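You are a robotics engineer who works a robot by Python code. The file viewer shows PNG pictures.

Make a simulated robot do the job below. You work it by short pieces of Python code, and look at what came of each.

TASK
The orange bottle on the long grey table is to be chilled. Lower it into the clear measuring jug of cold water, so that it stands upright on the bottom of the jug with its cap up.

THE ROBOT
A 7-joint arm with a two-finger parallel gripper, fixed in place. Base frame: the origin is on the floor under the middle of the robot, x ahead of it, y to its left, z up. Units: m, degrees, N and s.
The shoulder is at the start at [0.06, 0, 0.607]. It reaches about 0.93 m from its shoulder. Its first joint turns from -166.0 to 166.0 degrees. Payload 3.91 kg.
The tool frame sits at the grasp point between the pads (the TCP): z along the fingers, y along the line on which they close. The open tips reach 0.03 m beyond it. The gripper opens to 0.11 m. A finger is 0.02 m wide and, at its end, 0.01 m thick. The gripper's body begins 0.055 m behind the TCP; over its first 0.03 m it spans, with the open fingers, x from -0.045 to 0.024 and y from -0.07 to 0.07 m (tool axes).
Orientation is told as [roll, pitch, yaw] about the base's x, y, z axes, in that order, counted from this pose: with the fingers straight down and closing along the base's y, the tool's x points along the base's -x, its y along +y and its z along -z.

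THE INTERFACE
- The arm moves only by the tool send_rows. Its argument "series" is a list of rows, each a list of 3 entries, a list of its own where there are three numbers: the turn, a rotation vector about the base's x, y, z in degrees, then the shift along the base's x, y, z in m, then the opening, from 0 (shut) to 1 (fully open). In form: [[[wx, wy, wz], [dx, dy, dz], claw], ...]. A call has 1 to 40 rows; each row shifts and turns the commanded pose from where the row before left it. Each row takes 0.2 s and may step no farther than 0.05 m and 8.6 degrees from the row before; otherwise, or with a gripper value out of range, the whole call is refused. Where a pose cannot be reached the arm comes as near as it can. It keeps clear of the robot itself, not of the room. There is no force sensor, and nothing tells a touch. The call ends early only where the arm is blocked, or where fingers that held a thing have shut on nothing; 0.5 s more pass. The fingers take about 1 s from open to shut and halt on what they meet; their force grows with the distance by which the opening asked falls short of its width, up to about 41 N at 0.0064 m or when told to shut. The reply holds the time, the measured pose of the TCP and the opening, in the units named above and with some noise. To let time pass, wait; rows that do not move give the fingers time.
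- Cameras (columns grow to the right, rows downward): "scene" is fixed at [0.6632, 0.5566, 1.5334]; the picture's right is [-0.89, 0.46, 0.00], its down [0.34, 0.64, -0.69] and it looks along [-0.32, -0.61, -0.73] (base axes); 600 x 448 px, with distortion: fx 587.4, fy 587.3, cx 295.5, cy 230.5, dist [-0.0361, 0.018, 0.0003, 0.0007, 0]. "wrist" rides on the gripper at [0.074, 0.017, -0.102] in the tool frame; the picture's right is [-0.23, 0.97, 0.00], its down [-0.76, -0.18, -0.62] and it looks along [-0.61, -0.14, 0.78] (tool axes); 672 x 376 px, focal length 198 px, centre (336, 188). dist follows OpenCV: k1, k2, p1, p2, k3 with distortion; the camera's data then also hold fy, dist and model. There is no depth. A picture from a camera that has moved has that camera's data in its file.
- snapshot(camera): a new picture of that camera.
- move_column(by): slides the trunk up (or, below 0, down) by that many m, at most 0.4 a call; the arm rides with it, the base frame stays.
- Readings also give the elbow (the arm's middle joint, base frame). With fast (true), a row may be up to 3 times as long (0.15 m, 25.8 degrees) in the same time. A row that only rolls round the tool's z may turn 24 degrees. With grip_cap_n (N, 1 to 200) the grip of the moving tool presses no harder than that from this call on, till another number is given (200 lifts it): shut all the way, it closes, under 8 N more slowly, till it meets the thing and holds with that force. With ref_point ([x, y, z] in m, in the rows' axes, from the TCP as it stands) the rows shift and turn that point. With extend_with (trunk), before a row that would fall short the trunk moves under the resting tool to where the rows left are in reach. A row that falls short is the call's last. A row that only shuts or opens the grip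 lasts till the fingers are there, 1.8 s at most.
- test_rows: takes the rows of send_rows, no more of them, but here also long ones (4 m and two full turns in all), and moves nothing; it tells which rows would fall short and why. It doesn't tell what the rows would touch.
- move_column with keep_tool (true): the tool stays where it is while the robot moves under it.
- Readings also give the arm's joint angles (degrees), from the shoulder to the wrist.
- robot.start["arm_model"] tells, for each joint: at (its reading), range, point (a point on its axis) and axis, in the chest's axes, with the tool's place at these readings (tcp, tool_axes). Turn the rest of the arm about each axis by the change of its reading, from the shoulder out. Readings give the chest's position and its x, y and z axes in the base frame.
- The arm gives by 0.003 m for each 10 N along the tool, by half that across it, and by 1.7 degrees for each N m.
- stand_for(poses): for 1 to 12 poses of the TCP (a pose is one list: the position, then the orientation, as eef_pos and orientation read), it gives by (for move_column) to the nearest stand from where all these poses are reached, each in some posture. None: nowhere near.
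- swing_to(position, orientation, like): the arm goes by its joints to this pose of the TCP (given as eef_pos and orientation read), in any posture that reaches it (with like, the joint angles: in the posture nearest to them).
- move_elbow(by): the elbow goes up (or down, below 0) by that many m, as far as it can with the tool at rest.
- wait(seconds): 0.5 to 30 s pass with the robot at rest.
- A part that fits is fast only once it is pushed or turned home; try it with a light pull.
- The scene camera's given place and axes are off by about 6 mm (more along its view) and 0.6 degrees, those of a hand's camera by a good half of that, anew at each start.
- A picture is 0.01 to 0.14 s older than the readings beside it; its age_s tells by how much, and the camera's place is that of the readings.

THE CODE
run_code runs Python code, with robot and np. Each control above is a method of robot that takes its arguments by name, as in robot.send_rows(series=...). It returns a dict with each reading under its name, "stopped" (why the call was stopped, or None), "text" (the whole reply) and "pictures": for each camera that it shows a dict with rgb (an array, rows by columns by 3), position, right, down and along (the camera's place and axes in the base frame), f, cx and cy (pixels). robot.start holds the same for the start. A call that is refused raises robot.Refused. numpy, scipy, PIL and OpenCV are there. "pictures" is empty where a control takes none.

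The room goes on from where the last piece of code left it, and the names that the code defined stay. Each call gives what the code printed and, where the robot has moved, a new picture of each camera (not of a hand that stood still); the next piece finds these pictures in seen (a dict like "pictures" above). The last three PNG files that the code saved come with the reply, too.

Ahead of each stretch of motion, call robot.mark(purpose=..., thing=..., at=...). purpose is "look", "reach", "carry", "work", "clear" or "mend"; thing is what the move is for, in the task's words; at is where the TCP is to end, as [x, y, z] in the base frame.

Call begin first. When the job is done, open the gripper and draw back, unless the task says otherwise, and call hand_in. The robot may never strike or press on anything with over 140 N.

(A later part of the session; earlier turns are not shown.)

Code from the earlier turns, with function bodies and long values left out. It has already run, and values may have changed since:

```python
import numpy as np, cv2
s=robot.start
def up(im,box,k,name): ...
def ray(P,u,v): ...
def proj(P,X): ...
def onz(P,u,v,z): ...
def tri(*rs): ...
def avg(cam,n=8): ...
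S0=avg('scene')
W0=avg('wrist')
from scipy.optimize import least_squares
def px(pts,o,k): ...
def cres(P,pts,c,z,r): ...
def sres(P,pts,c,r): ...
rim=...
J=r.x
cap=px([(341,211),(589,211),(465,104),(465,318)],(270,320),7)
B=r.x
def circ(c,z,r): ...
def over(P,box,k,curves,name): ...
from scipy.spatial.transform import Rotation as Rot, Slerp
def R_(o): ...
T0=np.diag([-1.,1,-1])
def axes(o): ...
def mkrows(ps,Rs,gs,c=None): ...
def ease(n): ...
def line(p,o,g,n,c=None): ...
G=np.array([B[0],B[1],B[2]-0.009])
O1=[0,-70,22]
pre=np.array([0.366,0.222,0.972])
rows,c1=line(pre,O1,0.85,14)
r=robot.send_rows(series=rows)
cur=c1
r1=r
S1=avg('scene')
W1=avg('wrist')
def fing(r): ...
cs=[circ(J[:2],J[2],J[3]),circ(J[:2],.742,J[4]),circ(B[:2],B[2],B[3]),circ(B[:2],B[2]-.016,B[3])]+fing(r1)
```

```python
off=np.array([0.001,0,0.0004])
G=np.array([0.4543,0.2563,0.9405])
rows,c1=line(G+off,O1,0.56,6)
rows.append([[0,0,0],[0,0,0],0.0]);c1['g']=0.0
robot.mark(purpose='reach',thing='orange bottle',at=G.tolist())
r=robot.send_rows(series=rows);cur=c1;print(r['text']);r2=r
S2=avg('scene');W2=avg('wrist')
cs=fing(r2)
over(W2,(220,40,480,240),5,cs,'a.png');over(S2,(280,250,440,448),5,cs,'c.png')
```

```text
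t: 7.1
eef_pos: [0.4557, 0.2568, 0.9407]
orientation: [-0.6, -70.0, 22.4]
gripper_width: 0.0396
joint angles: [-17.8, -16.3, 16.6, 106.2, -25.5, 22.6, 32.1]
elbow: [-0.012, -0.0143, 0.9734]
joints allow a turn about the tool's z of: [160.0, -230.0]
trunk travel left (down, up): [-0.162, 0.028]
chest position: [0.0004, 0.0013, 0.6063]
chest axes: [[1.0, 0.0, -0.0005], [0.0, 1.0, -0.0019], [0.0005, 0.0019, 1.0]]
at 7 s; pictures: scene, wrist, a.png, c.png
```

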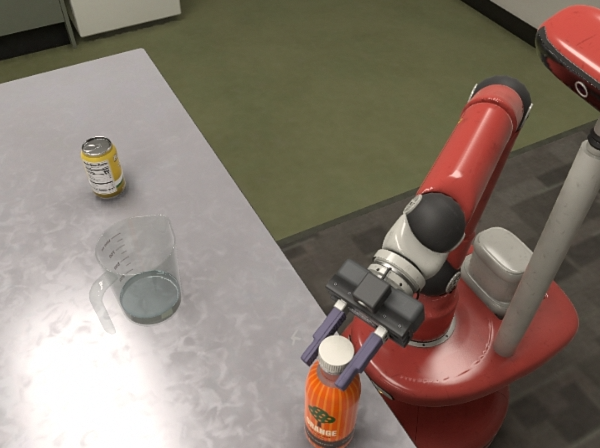

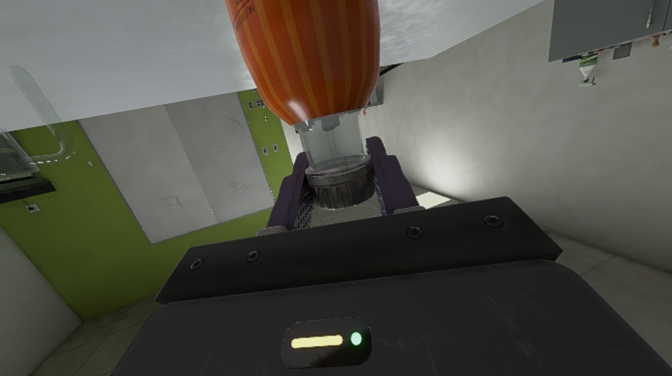

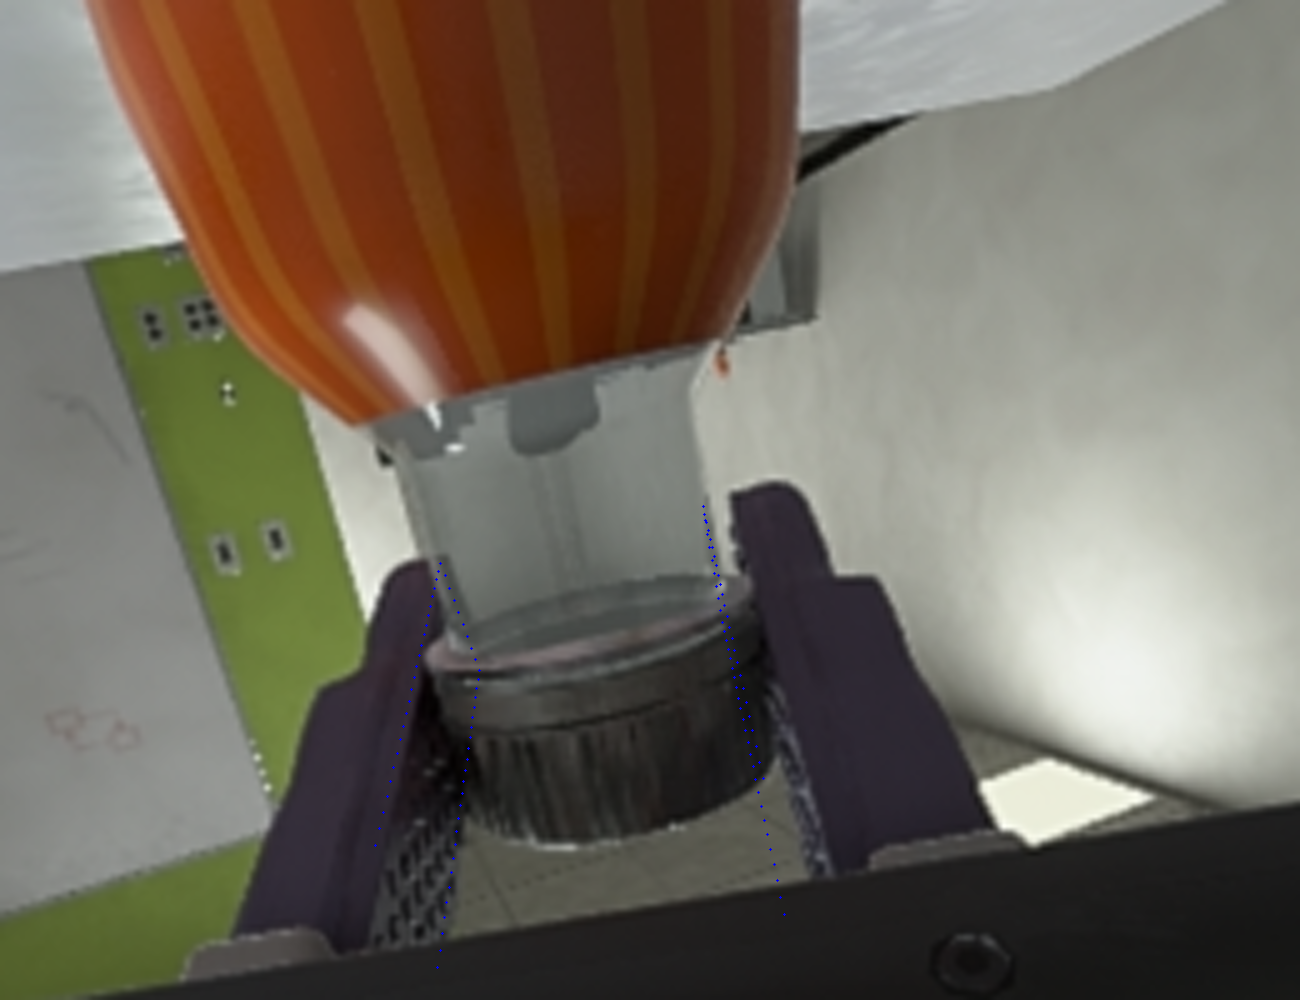

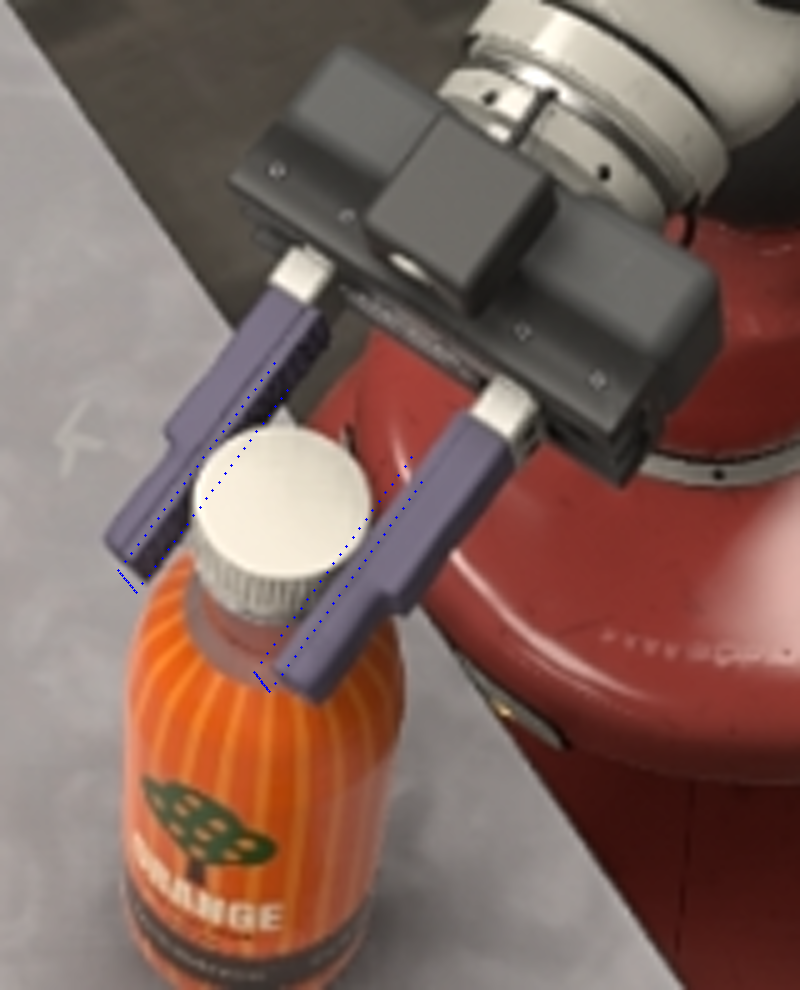

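```python
def adj(P,d):
    A=np.c_[P['right'],P['down'],P['along']];Q=dict(P)
    Q['position']=P['position']+A@d[:3];A=A@Rot.from_rotvec(d[3:]).as_matrix()
    Q['right'],Q['down'],Q['along']=A.T;return Q
def tip(r,x,sg,e): return np.array(r['eef_pos'])+axes(r['orientation'])@[x,sg*(r['gripper_width']/2+e[0]),.03+e[1]]
rimw=px([(50,868),(150,849),(260,833),(360,824),(470,812),(620,801),(690,808),(590,854),(460,879),(330,897),(200,914),(60,928)],(0,0),6)
watw=px([(30,327),(130,326),(240,319),(310,300),(341,265),(290,203),(200,163),(100,133),(10,114)],(0,0),6)
wats=px([(320,750),(345,660),(420,585),(510,540),(600,524),(700,545),(770,610),(798,690),(745,815),(650,878),(530,903),(420,890),(350,840)],(80,205),8)
capw=px([(492,601),(714,550)],(240,40),6).mean(0)
def plane_res(P,pts,c,z,r):
    t=np.linspace(0,2*np.pi,361);C=proj(P,np.c_[c[0]+r*np.cos(t),c[1]+r*np.sin(t),np.full(361,z)]);out=[]
    a,b=C[:-1],C[1:];e=b-a
    for p in pts:
        u=np.clip(((p-a)*e).sum(1)/(e*e).sum(1),0,1);d=p-(a+u[:,None]*e);n=np.linalg.norm(d,axis=1);i=n.argmin()
        out.append(n[i]*np.sign(e[i,0]*d[i,1]-e[i,1]*d[i,0]))
    return out
def res(p):
    ds,dw=p[:6],p[6:12];c=p[12:14];zr,rr,zw,rw=p[14:18];cp=p[18:21];e=p[21:23];ex,ea,zt=p[23:26]
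    S=adj(S0,ds);w0,w1,w2=[adj(W,dw) for W in(W0,W1,W2)]
    o=list(ds/[.004,.004,.008,.007,.007,.007])+list(dw/[.002,.002,.004,.004,.004,.004])+list(e/.001)
    o+=plane_res(S,rim,c,zr,rr)+plane_res(w1,rimw,c,zr,rr)+plane_res(S,wats,c,zw,rw)+plane_res(w1,watw,c,zw,rw)
    o+=list((proj(S,cp)[0]-cap.mean(0))*2)+list((proj(w1,cp)[0]-capw))
    o+=plane_res(w2,px([(480,815),(570,846),(680,826),(765,770)],(220,40),5),cp[:2],cp[2]-.0005,.0203)
    for x,sg,q in[(.01,-1,(211,712)),(-.01,-1,(270,836)),(.01,1,(993,541)),(-.01,1,(994,690))]:
        o+=list(proj(w1,tip(r1,x,sg,e))[0]-px(q,(240,40),6))
    for x,sg,q in[(-.01,-1,(211,519)),(.01,-1,(232,560)),(-.01,1,(679,824))]:
        o+=list(proj(S,tip(r1,x,sg,e))[0]-px(q,(310,210),7))
    for x,sg,q in[(-.01,-1,(128,559)),(.01,-1,(146,582)),(-.01,1,(274,668))]:
        o+=list(proj(S,tip(r2,x,sg,e))[0]-px(q,(280,250),5))
    o+=list(proj(S,tip(s,-.01,-1,e))[0]-px((146,558),(330,140),7))
    for P,q in[(S,(143,48.5)),(S,(416,447)),(w0,(0,206.5)),(w0,(671,46))]:
        X=onz(P,*q,zt);o.append((X[0]-ex-ea*X[1])/.003)
    return np.array(o)
p0=np.r_[np.zeros(12),J[:2],.885,.058,.765,.049,.454,.257,.95,0,0,.36,0,.738]
f=least_squares(res,p0,x_scale=.01,diff_step=None);sd=np.sqrt(np.diag(np.linalg.inv(f.jac.T@f.jac)))
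np.set_printoptions(precision=4,suppress=True,linewidth=150)
print(f.x,'\n',sd,'\n',np.round(f.fun,1));F=f.x
```

```text
[-0.0014  0.0008 -0.0065  0.0009 -0.0027 -0.0015 -0.001   0.0012  0.0019 -0.0037  0.0013  0.0038  0.6087 -0.0748  0.884   0.0585  0.7629  0.0491
  0.4576  0.2589  0.9531  0.001   0.0002  0.363  -0.0072  0.7369] 
 [0.0026 0.0027 0.004  0.0034 0.0035 0.0031 0.0006 0.0008 0.0014 0.0033 0.0034 0.0021 0.0018 0.0022 0.0012 0.0006 0.0017 0.0006 0.0011 0.0006 0.0008
 0.0004 0.0009 0.0018 0.0031 0.0049] 
 [-0.4  0.2 -0.8  0.1 -0.4 -0.2 -0.5  0.6  0.5 -0.9  0.3  0.9  1.   0.2  0.1 -0.2 -0.3 -0.   0.4  0.  -0.1 -0.3 -0.1  0.4  0.2  0.  -0.4  0.2  0.3
 -0.1  0.1  0.4 -0.5  0.   0.2 -0.1  0.   0.  -0.   0.1 -0.2 -0.   0.4  0.2 -0.8 -0.1  0.4 -0.  -0.4  0.3  0.4  0.4 -0.   0.2  0.  -0.4  0.5  0.4
  0.1 -0.4  0.4  0.2  1.2  1.9  1.3 -0.7 -0.9  0.4 -0.3 -0.2  0.1  0.   0.1 -0.   0.4  0.4  0.8  0.2  0.3  0.3  0.1 -0.8 -0.2  0.4 -0.3  0.3 -1.1
 -0.2 -0.6 -0.3 -0.   0.   0.  -0. ]
at 7 s; pictures: none, as the robot has not moved
```

```python
O2=[0,-70,-5]
A=cur['p'];D=np.array([0.6072,-0.0750,A[2]+0.18])
ctrl=np.array([A,A+[0,0,.16],A+[0,0,.18],[(A[0]+D[0])/2,(A[1]+D[1])/2,D[2]+.004],D])
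from math import comb
def bez(ctrl,n):
    t=np.linspace(0,1,400)[:,None];m=len(ctrl)-1
    P=sum(comb(m,i)*t**i*(1-t)**(m-i)*ctrl[i] for i in range(m+1))
    L=np.r_[0,np.cumsum(np.linalg.norm(np.diff(P,axis=0),axis=1))]
    return np.c_[[np.interp(ease(n)*L[-1],L,P[:,k]) for k in range(3)]].T
ps=bez(ctrl,22)
fr=(ps[:,1]-A[1])/(D[1]-A[1])
rows,c1=mkrows(ps,[R_([0,-70,22-27*a]) for a in fr],[0]*len(ps))
print(np.c_[ps,np.linalg.norm(ps[:,:2]-F[12:14],axis=1),ps[:,2]-A[2]+.737])
rd,_=line(D-[0,0,.18],O2,0,8,c1)
t=robot.test_rows(series=rows+rd)['text'];print(t)
if t.startswith('every row'):
    robot.mark(purpose='carry',thing='orange bottle',at=[0.607,-0.075,0.944])
    r=robot.send_rows(series=rows);cur=c1;print(r['text']);r3=r
    S3=avg('scene');W3=avg('wrist')
    up(S3['rgb'],(40,60,240,340),4,'a.png');up(W3['rgb'],(220,0,480,240),4,'b.png');up(W2['rgb'],(220,0,480,240),4,'c.png')
```

```text
[[ 0.4553  0.2563  0.9439  0.3649  0.74  ]
 [ 0.4553  0.2563  0.9524  0.3649  0.7485]
 [ 0.4553  0.2563  0.9659  0.3649  0.762 ]
 [ 0.4554  0.256   0.9839  0.3646  0.78  ]
 [ 0.4558  0.2553  1.0057  0.3638  0.8018]
 [ 0.4569  0.2529  1.0308  0.3612  0.8269]
 [ 0.4598  0.2465  1.0578  0.3541  0.8539]
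 [ 0.4666  0.2316  1.0829  0.3378  0.879 ]
 [ 0.4777  0.2075  1.1002  0.3112  0.8963]
 [ 0.4908  0.179   1.1101  0.2798  0.9062]
 [ 0.5045  0.1489  1.1157  0.2468  0.9118]
 [ 0.5184  0.1186  1.1189  0.2134  0.915 ]
 [ 0.5322  0.0887  1.1207  0.1805  0.9168]
 [ 0.5454  0.0597  1.1216  0.1486  0.9177]
 [ 0.558   0.0323  1.122   0.1184  0.9181]
 [ 0.5697  0.0068  1.1221  0.0905  0.9182]
 [ 0.5802 -0.0161  1.1219  0.0653  0.918 ]
 [ 0.5893 -0.0359  1.1217  0.0434  0.9178]
 [ 0.5968 -0.0523  1.1214  0.0255  0.9175]
 [ 0.6024 -0.0646  1.1211  0.012   0.9172]
 [ 0.606  -0.0723  1.121   0.0037  0.9171]
 [ 0.6072 -0.075   1.1209  0.0015  0.917 ]]
every row is in reach
t: 12.0
eef_pos: [0.6083, -0.0749, 1.1213]
orientation: [0.3, -70.1, -5.3]
gripper_width: 0.0396
joint angles: [-2.4, 8.1, -15.6, 49.2, 10.4, 53.1, -6.8]
elbow: [0.15, -0.006, 0.9722]
joints allow a turn about the tool's z of: [180.0, -170.0]
trunk travel left (down, up): [-0.162, 0.028]
chest position: [0.0013, 0.0014, 0.6075]
chest axes: [[1.0, 0.0, -0.0021], [0.0, 1.0, -0.0008], [0.0021, 0.0008, 1.0]]
at 12 s; pictures: scene, wrist, a.png, b.png, c.png
```

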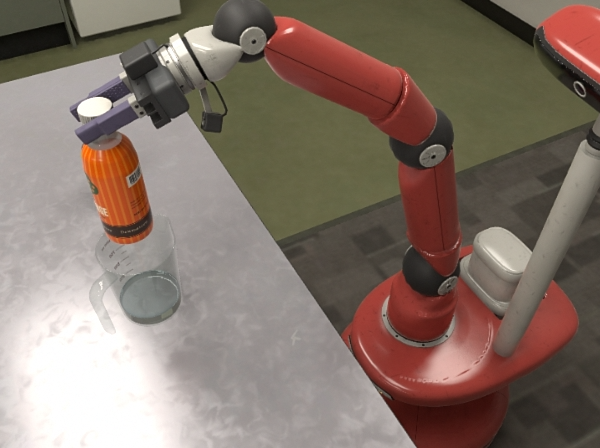

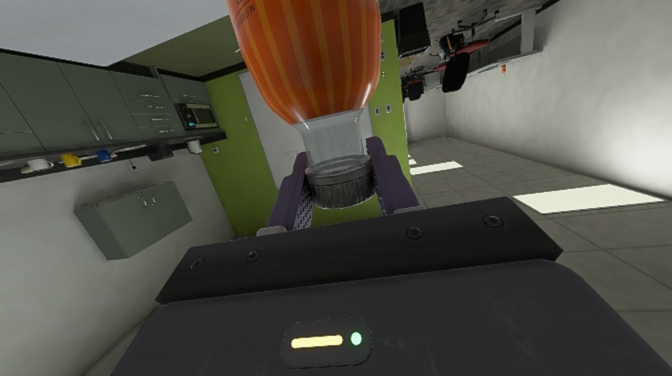

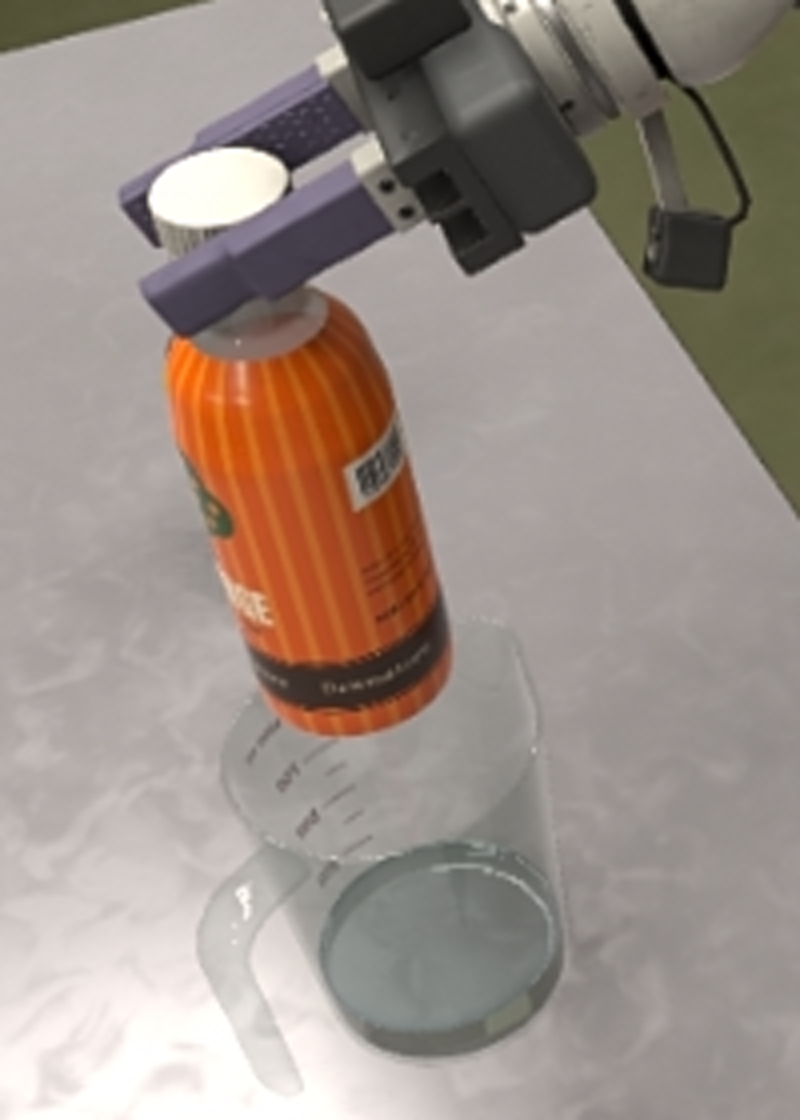

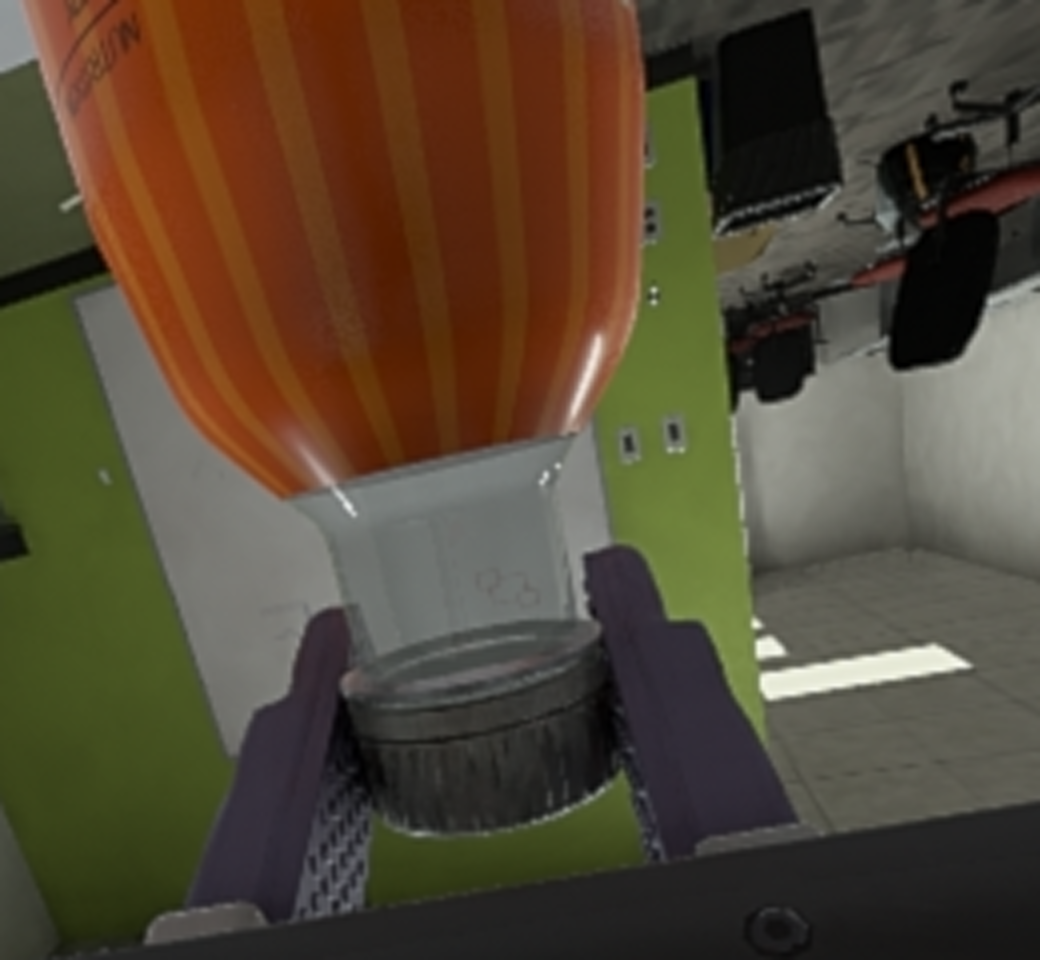

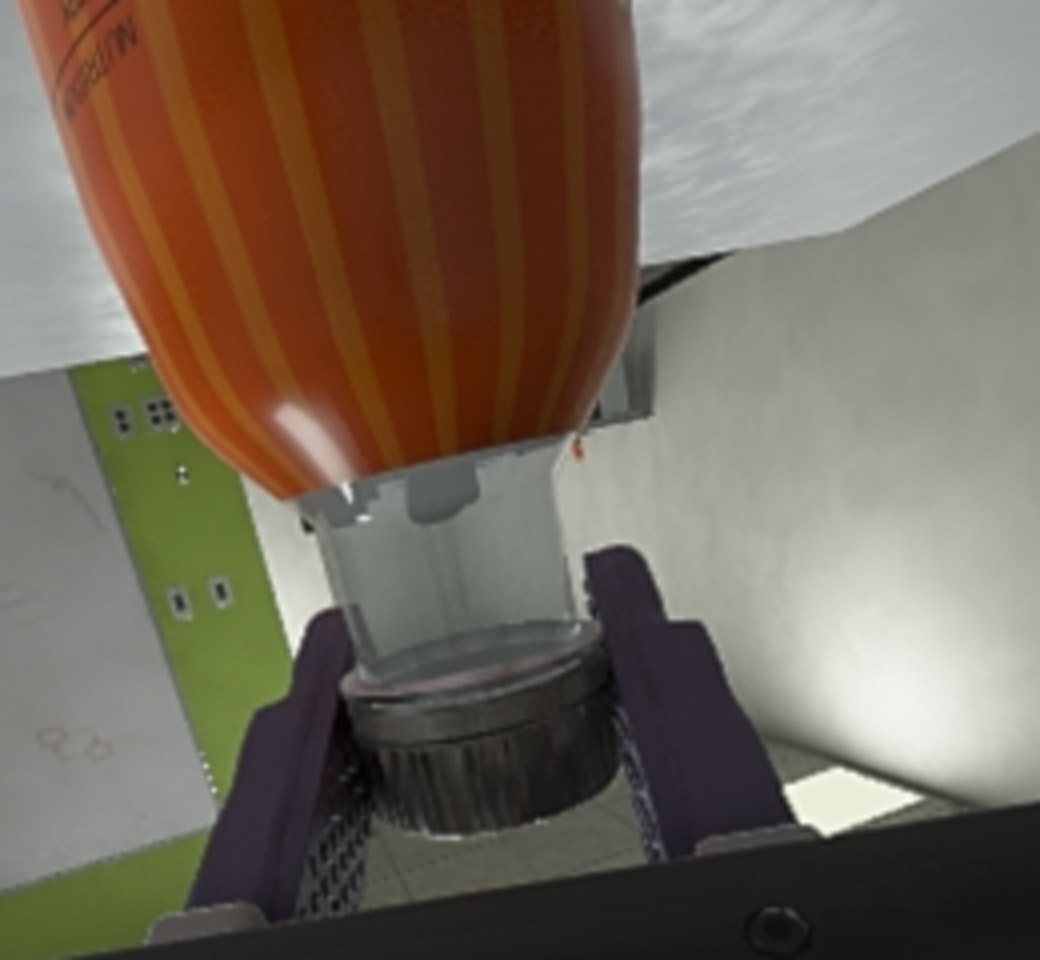

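```python
SA=adj(S3,F[:6])
sil3=px([(183,450),(212,555),(247,660),(404,430),(428,530),(450,630)],(40,60),4)
for i in range(3):
    o,a=ray(SA,*sil3[i]);_,b=ray(SA,*sil3[i+3])
    a=a[:2]/np.linalg.norm(a[:2]);b=b[:2]/np.linalg.norm(b[:2]);m=a+b;m/=np.linalg.norm(m)
    L=(-.074-o[1])/m[1];print(o[:2]+m*L,L*np.linalg.norm(a-b)/2)
print(onz(SA,*px((220,187),(40,60),4),1.1332))
c=np.array([.6108,-.074])
cs=[circ(F[12:14],F[14],F[15]),circ(F[12:14],F[16],F[17]),circ(c,1.1332,.0203),circ(c,.925,.034)]+fing(r3)
over(SA,(50,80,200,335),5,cs,'a.png')
```

```text
[ 0.6081 -0.074 ] 0.03484732716498939
[ 0.6093 -0.074 ] 0.0357230798451957
[ 0.61  -0.074] 0.03537784265715996
[ 0.6088 -0.0713  1.1332]
at 12 s; pictures: a.png
```

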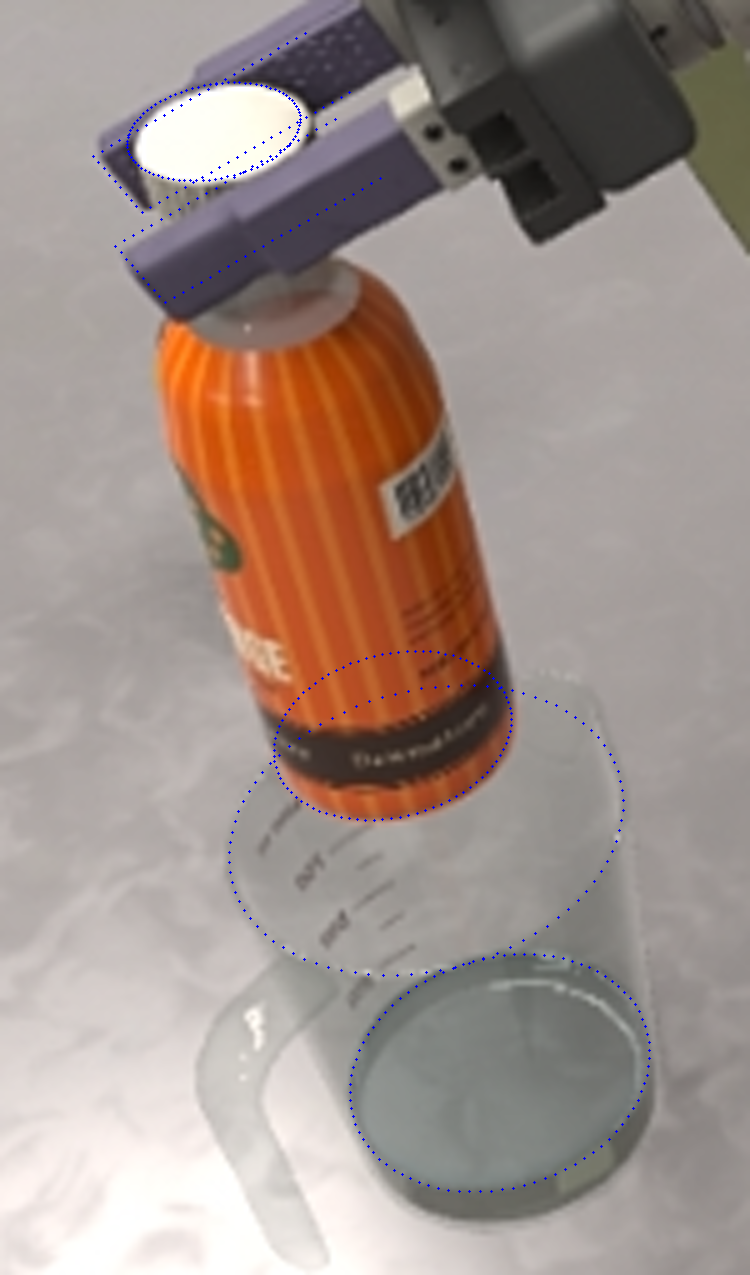

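```python
dz=np.array([6,14,20,22,22,20,17,14,11,9,7,5.5,4,3,2,1,0.5])/1000
print(dz.sum())
ps=[cur['p']+[-0.001*min(1,(i+1)/5),0,-d] for i,d in enumerate(np.cumsum(dz))]
rows,c1=mkrows(ps,[R_(O2)]*len(ps),[0]*len(ps))
robot.mark(purpose='carry',thing='orange bottle',at=ps[-1].tolist())
r=robot.send_rows(series=rows);cur=c1;print(cur['p'],r['text']);r4=r
S4=avg('scene');W4=avg('wrist');SA=adj(S4,F[:6])
cs=[circ(F[12:14],F[14],F[15]),circ(F[12:14],.747,.034),circ(F[12:14],.740,.047)]
over(SA,(70,150,210,335),6,cs,'a.png');up(W4['rgb'],(220,0,480,240),4,'b.png');over(adj(W4,F[6:12]),(150,0,520,240),3,cs[:1],'c.png')
for W in(W2,W3,W4):print(W['position'],W['along'])
```

```text
0.178
[ 0.6062 -0.075   0.9429] t: 15.6
eef_pos: [0.6063, -0.0749, 0.9445]
orientation: [0.2, -70.3, -5.1]
gripper_width: 0.0396
joint angles: [-5.3, -4.2, -13.7, 95.2, 8.9, 18.9, -10.4]
elbow: [0.0699, -0.0081, 0.9835]
joints allow a turn about the tool's z of: [190.0, -220.0]
trunk travel left (down, up): [-0.162, 0.028]
chest position: [0.0004, 0.0008, 0.6061]
chest axes: [[1.0, 0.0, -0.0012], [0.0, 1.0, -0.0008], [0.0012, 0.0008, 1.0]]
[0.3366 0.227  0.9056] [0.9265 0.2215 0.3041]
[ 0.4893 -0.0478  1.0858] [ 0.9258 -0.2227  0.3057]
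[ 0.4884 -0.048   0.9085] [ 0.9249 -0.2233  0.3076]
at 16 s; pictures: scene, wrist, a.png, b.png, c.png
```

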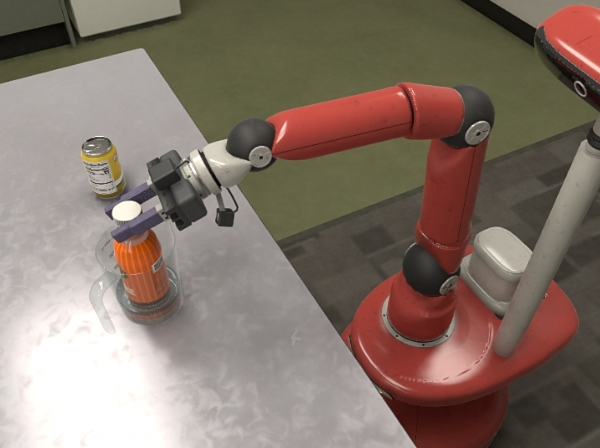

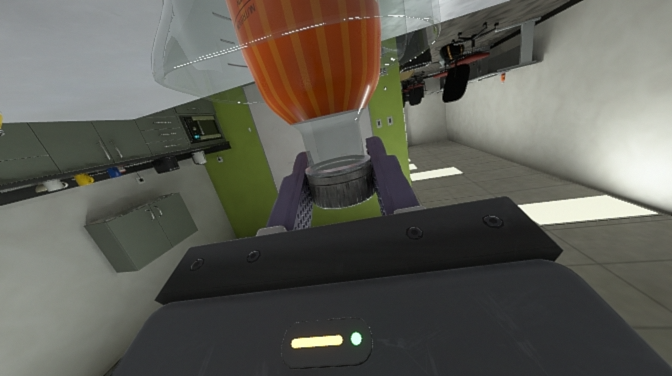

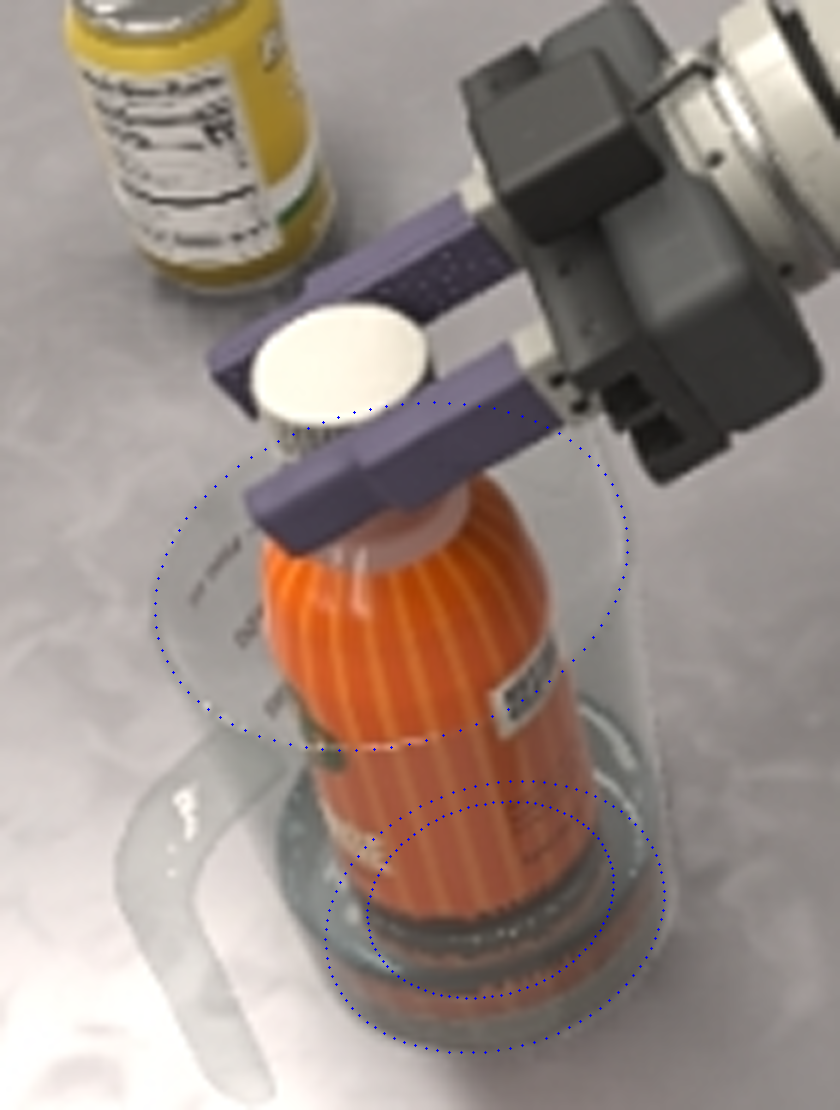

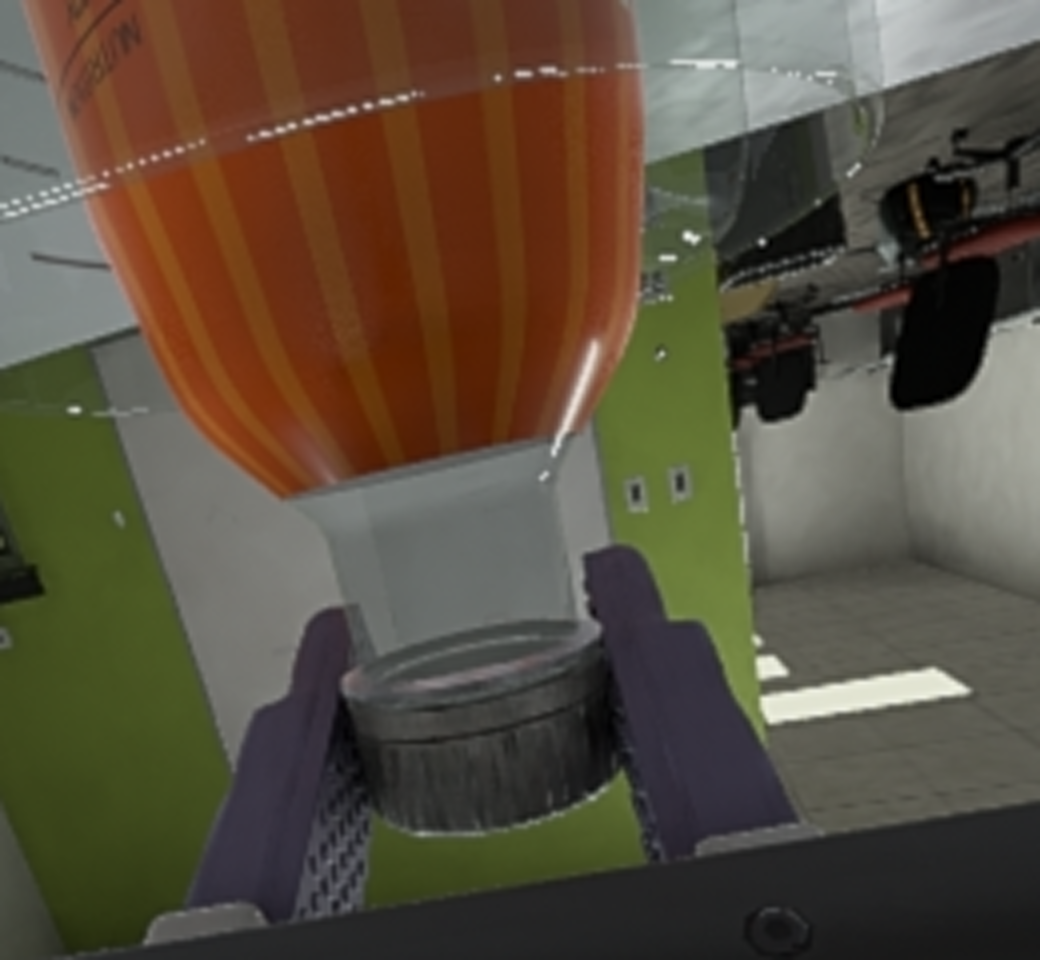

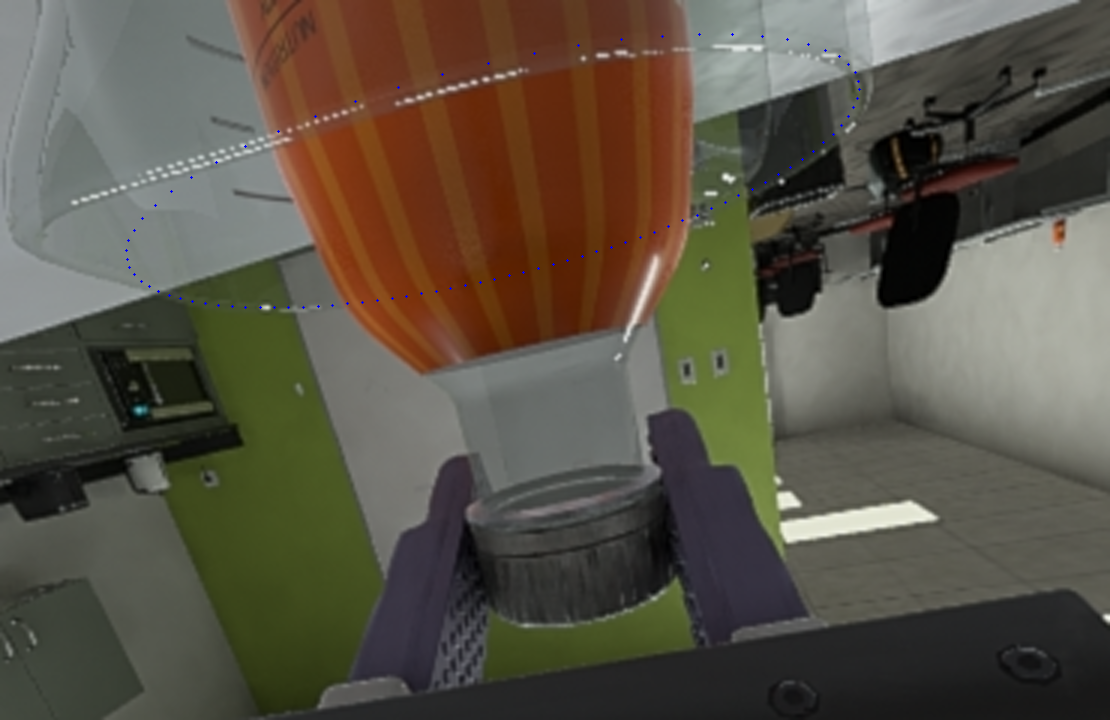

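```python
E=cur['p']-0.11*axes(O2)[:,2]+[0,0,0.035]
c0=dict(cur);c0['g']=0.62
rr,c1=line(E,O2,1.0,7,c0)
rows=[[[0,0,0],[0,0,0],0.62]]+rr
robot.mark(purpose='clear',thing='orange bottle',at=E.tolist())
r=robot.send_rows(series=rows);cur=c1;print(r['text'])
S5=avg('scene');W5=avg('wrist');SA=adj(S5,F[:6]);WA=adj(W5,F[6:12])
cs=[circ(F[12:14],F[14],F[15]),circ(F[12:14],.9565,.0203),circ(F[12:14],.85,.0355),circ(F[12:14],.80,.0355)]
over(SA,(70,125,210,335),5,cs,'a.png');over(WA,(200,0,460,160),5,cs,'b.png')
```

```text
t: 18.8
eef_pos: [0.5024, -0.0663, 1.0164]
orientation: [-0.4, -70.1, -4.8]
gripper_width: 0.1077
joint angles: [-5.6, -17.5, -11.1, 94.8, -2.2, 32.3, -1.4]
elbow: [-0.0171, -0.0146, 0.9744]
joints allow a turn about the tool's z of: [210.0, -210.0]
trunk travel left (down, up): [-0.162, 0.028]
chest position: [-0.0001, 0.0008, 0.6062]
chest axes: [[1.0, 0.0, -0.0003], [0.0, 1.0, -0.0008], [0.0003, 0.0008, 1.0]]
at 19 s; pictures: scene, wrist, a.png, b.png
```

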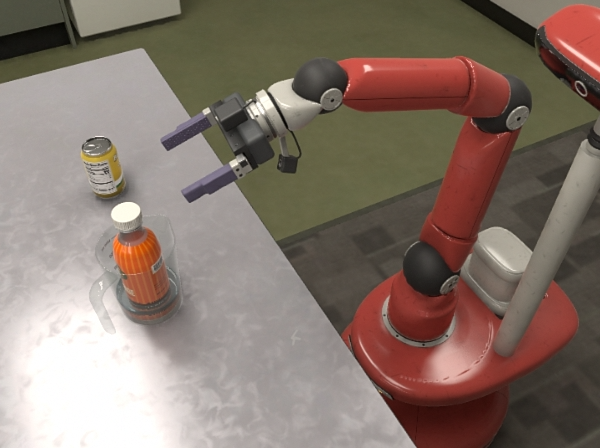

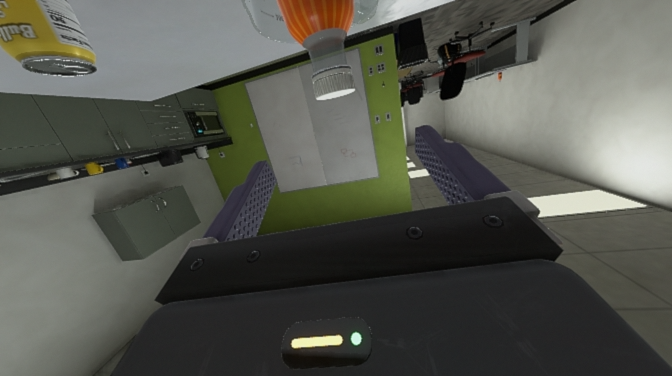

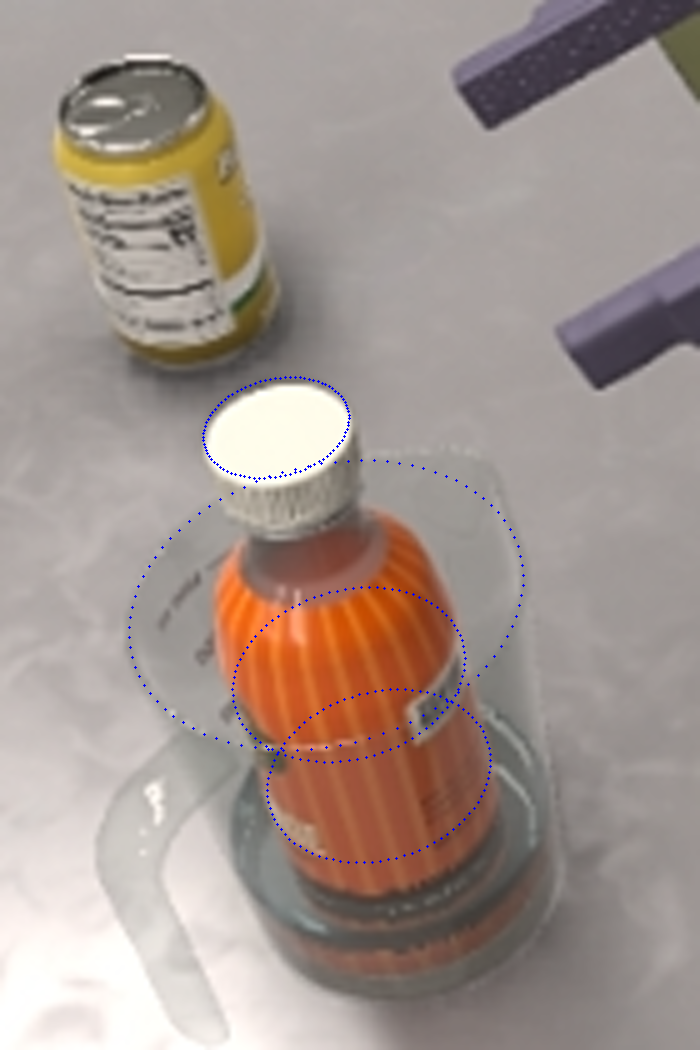

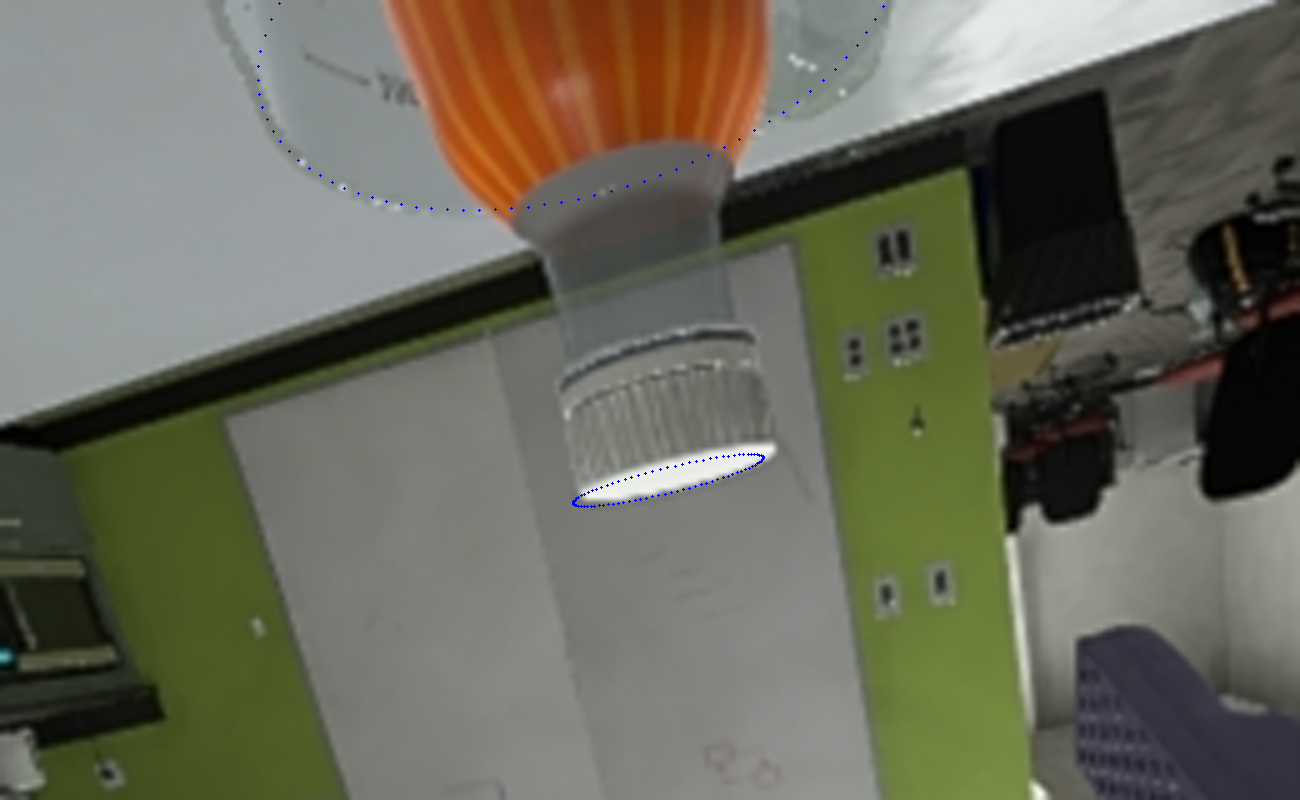

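Request:
hand_in()

```text
Handed in.
```

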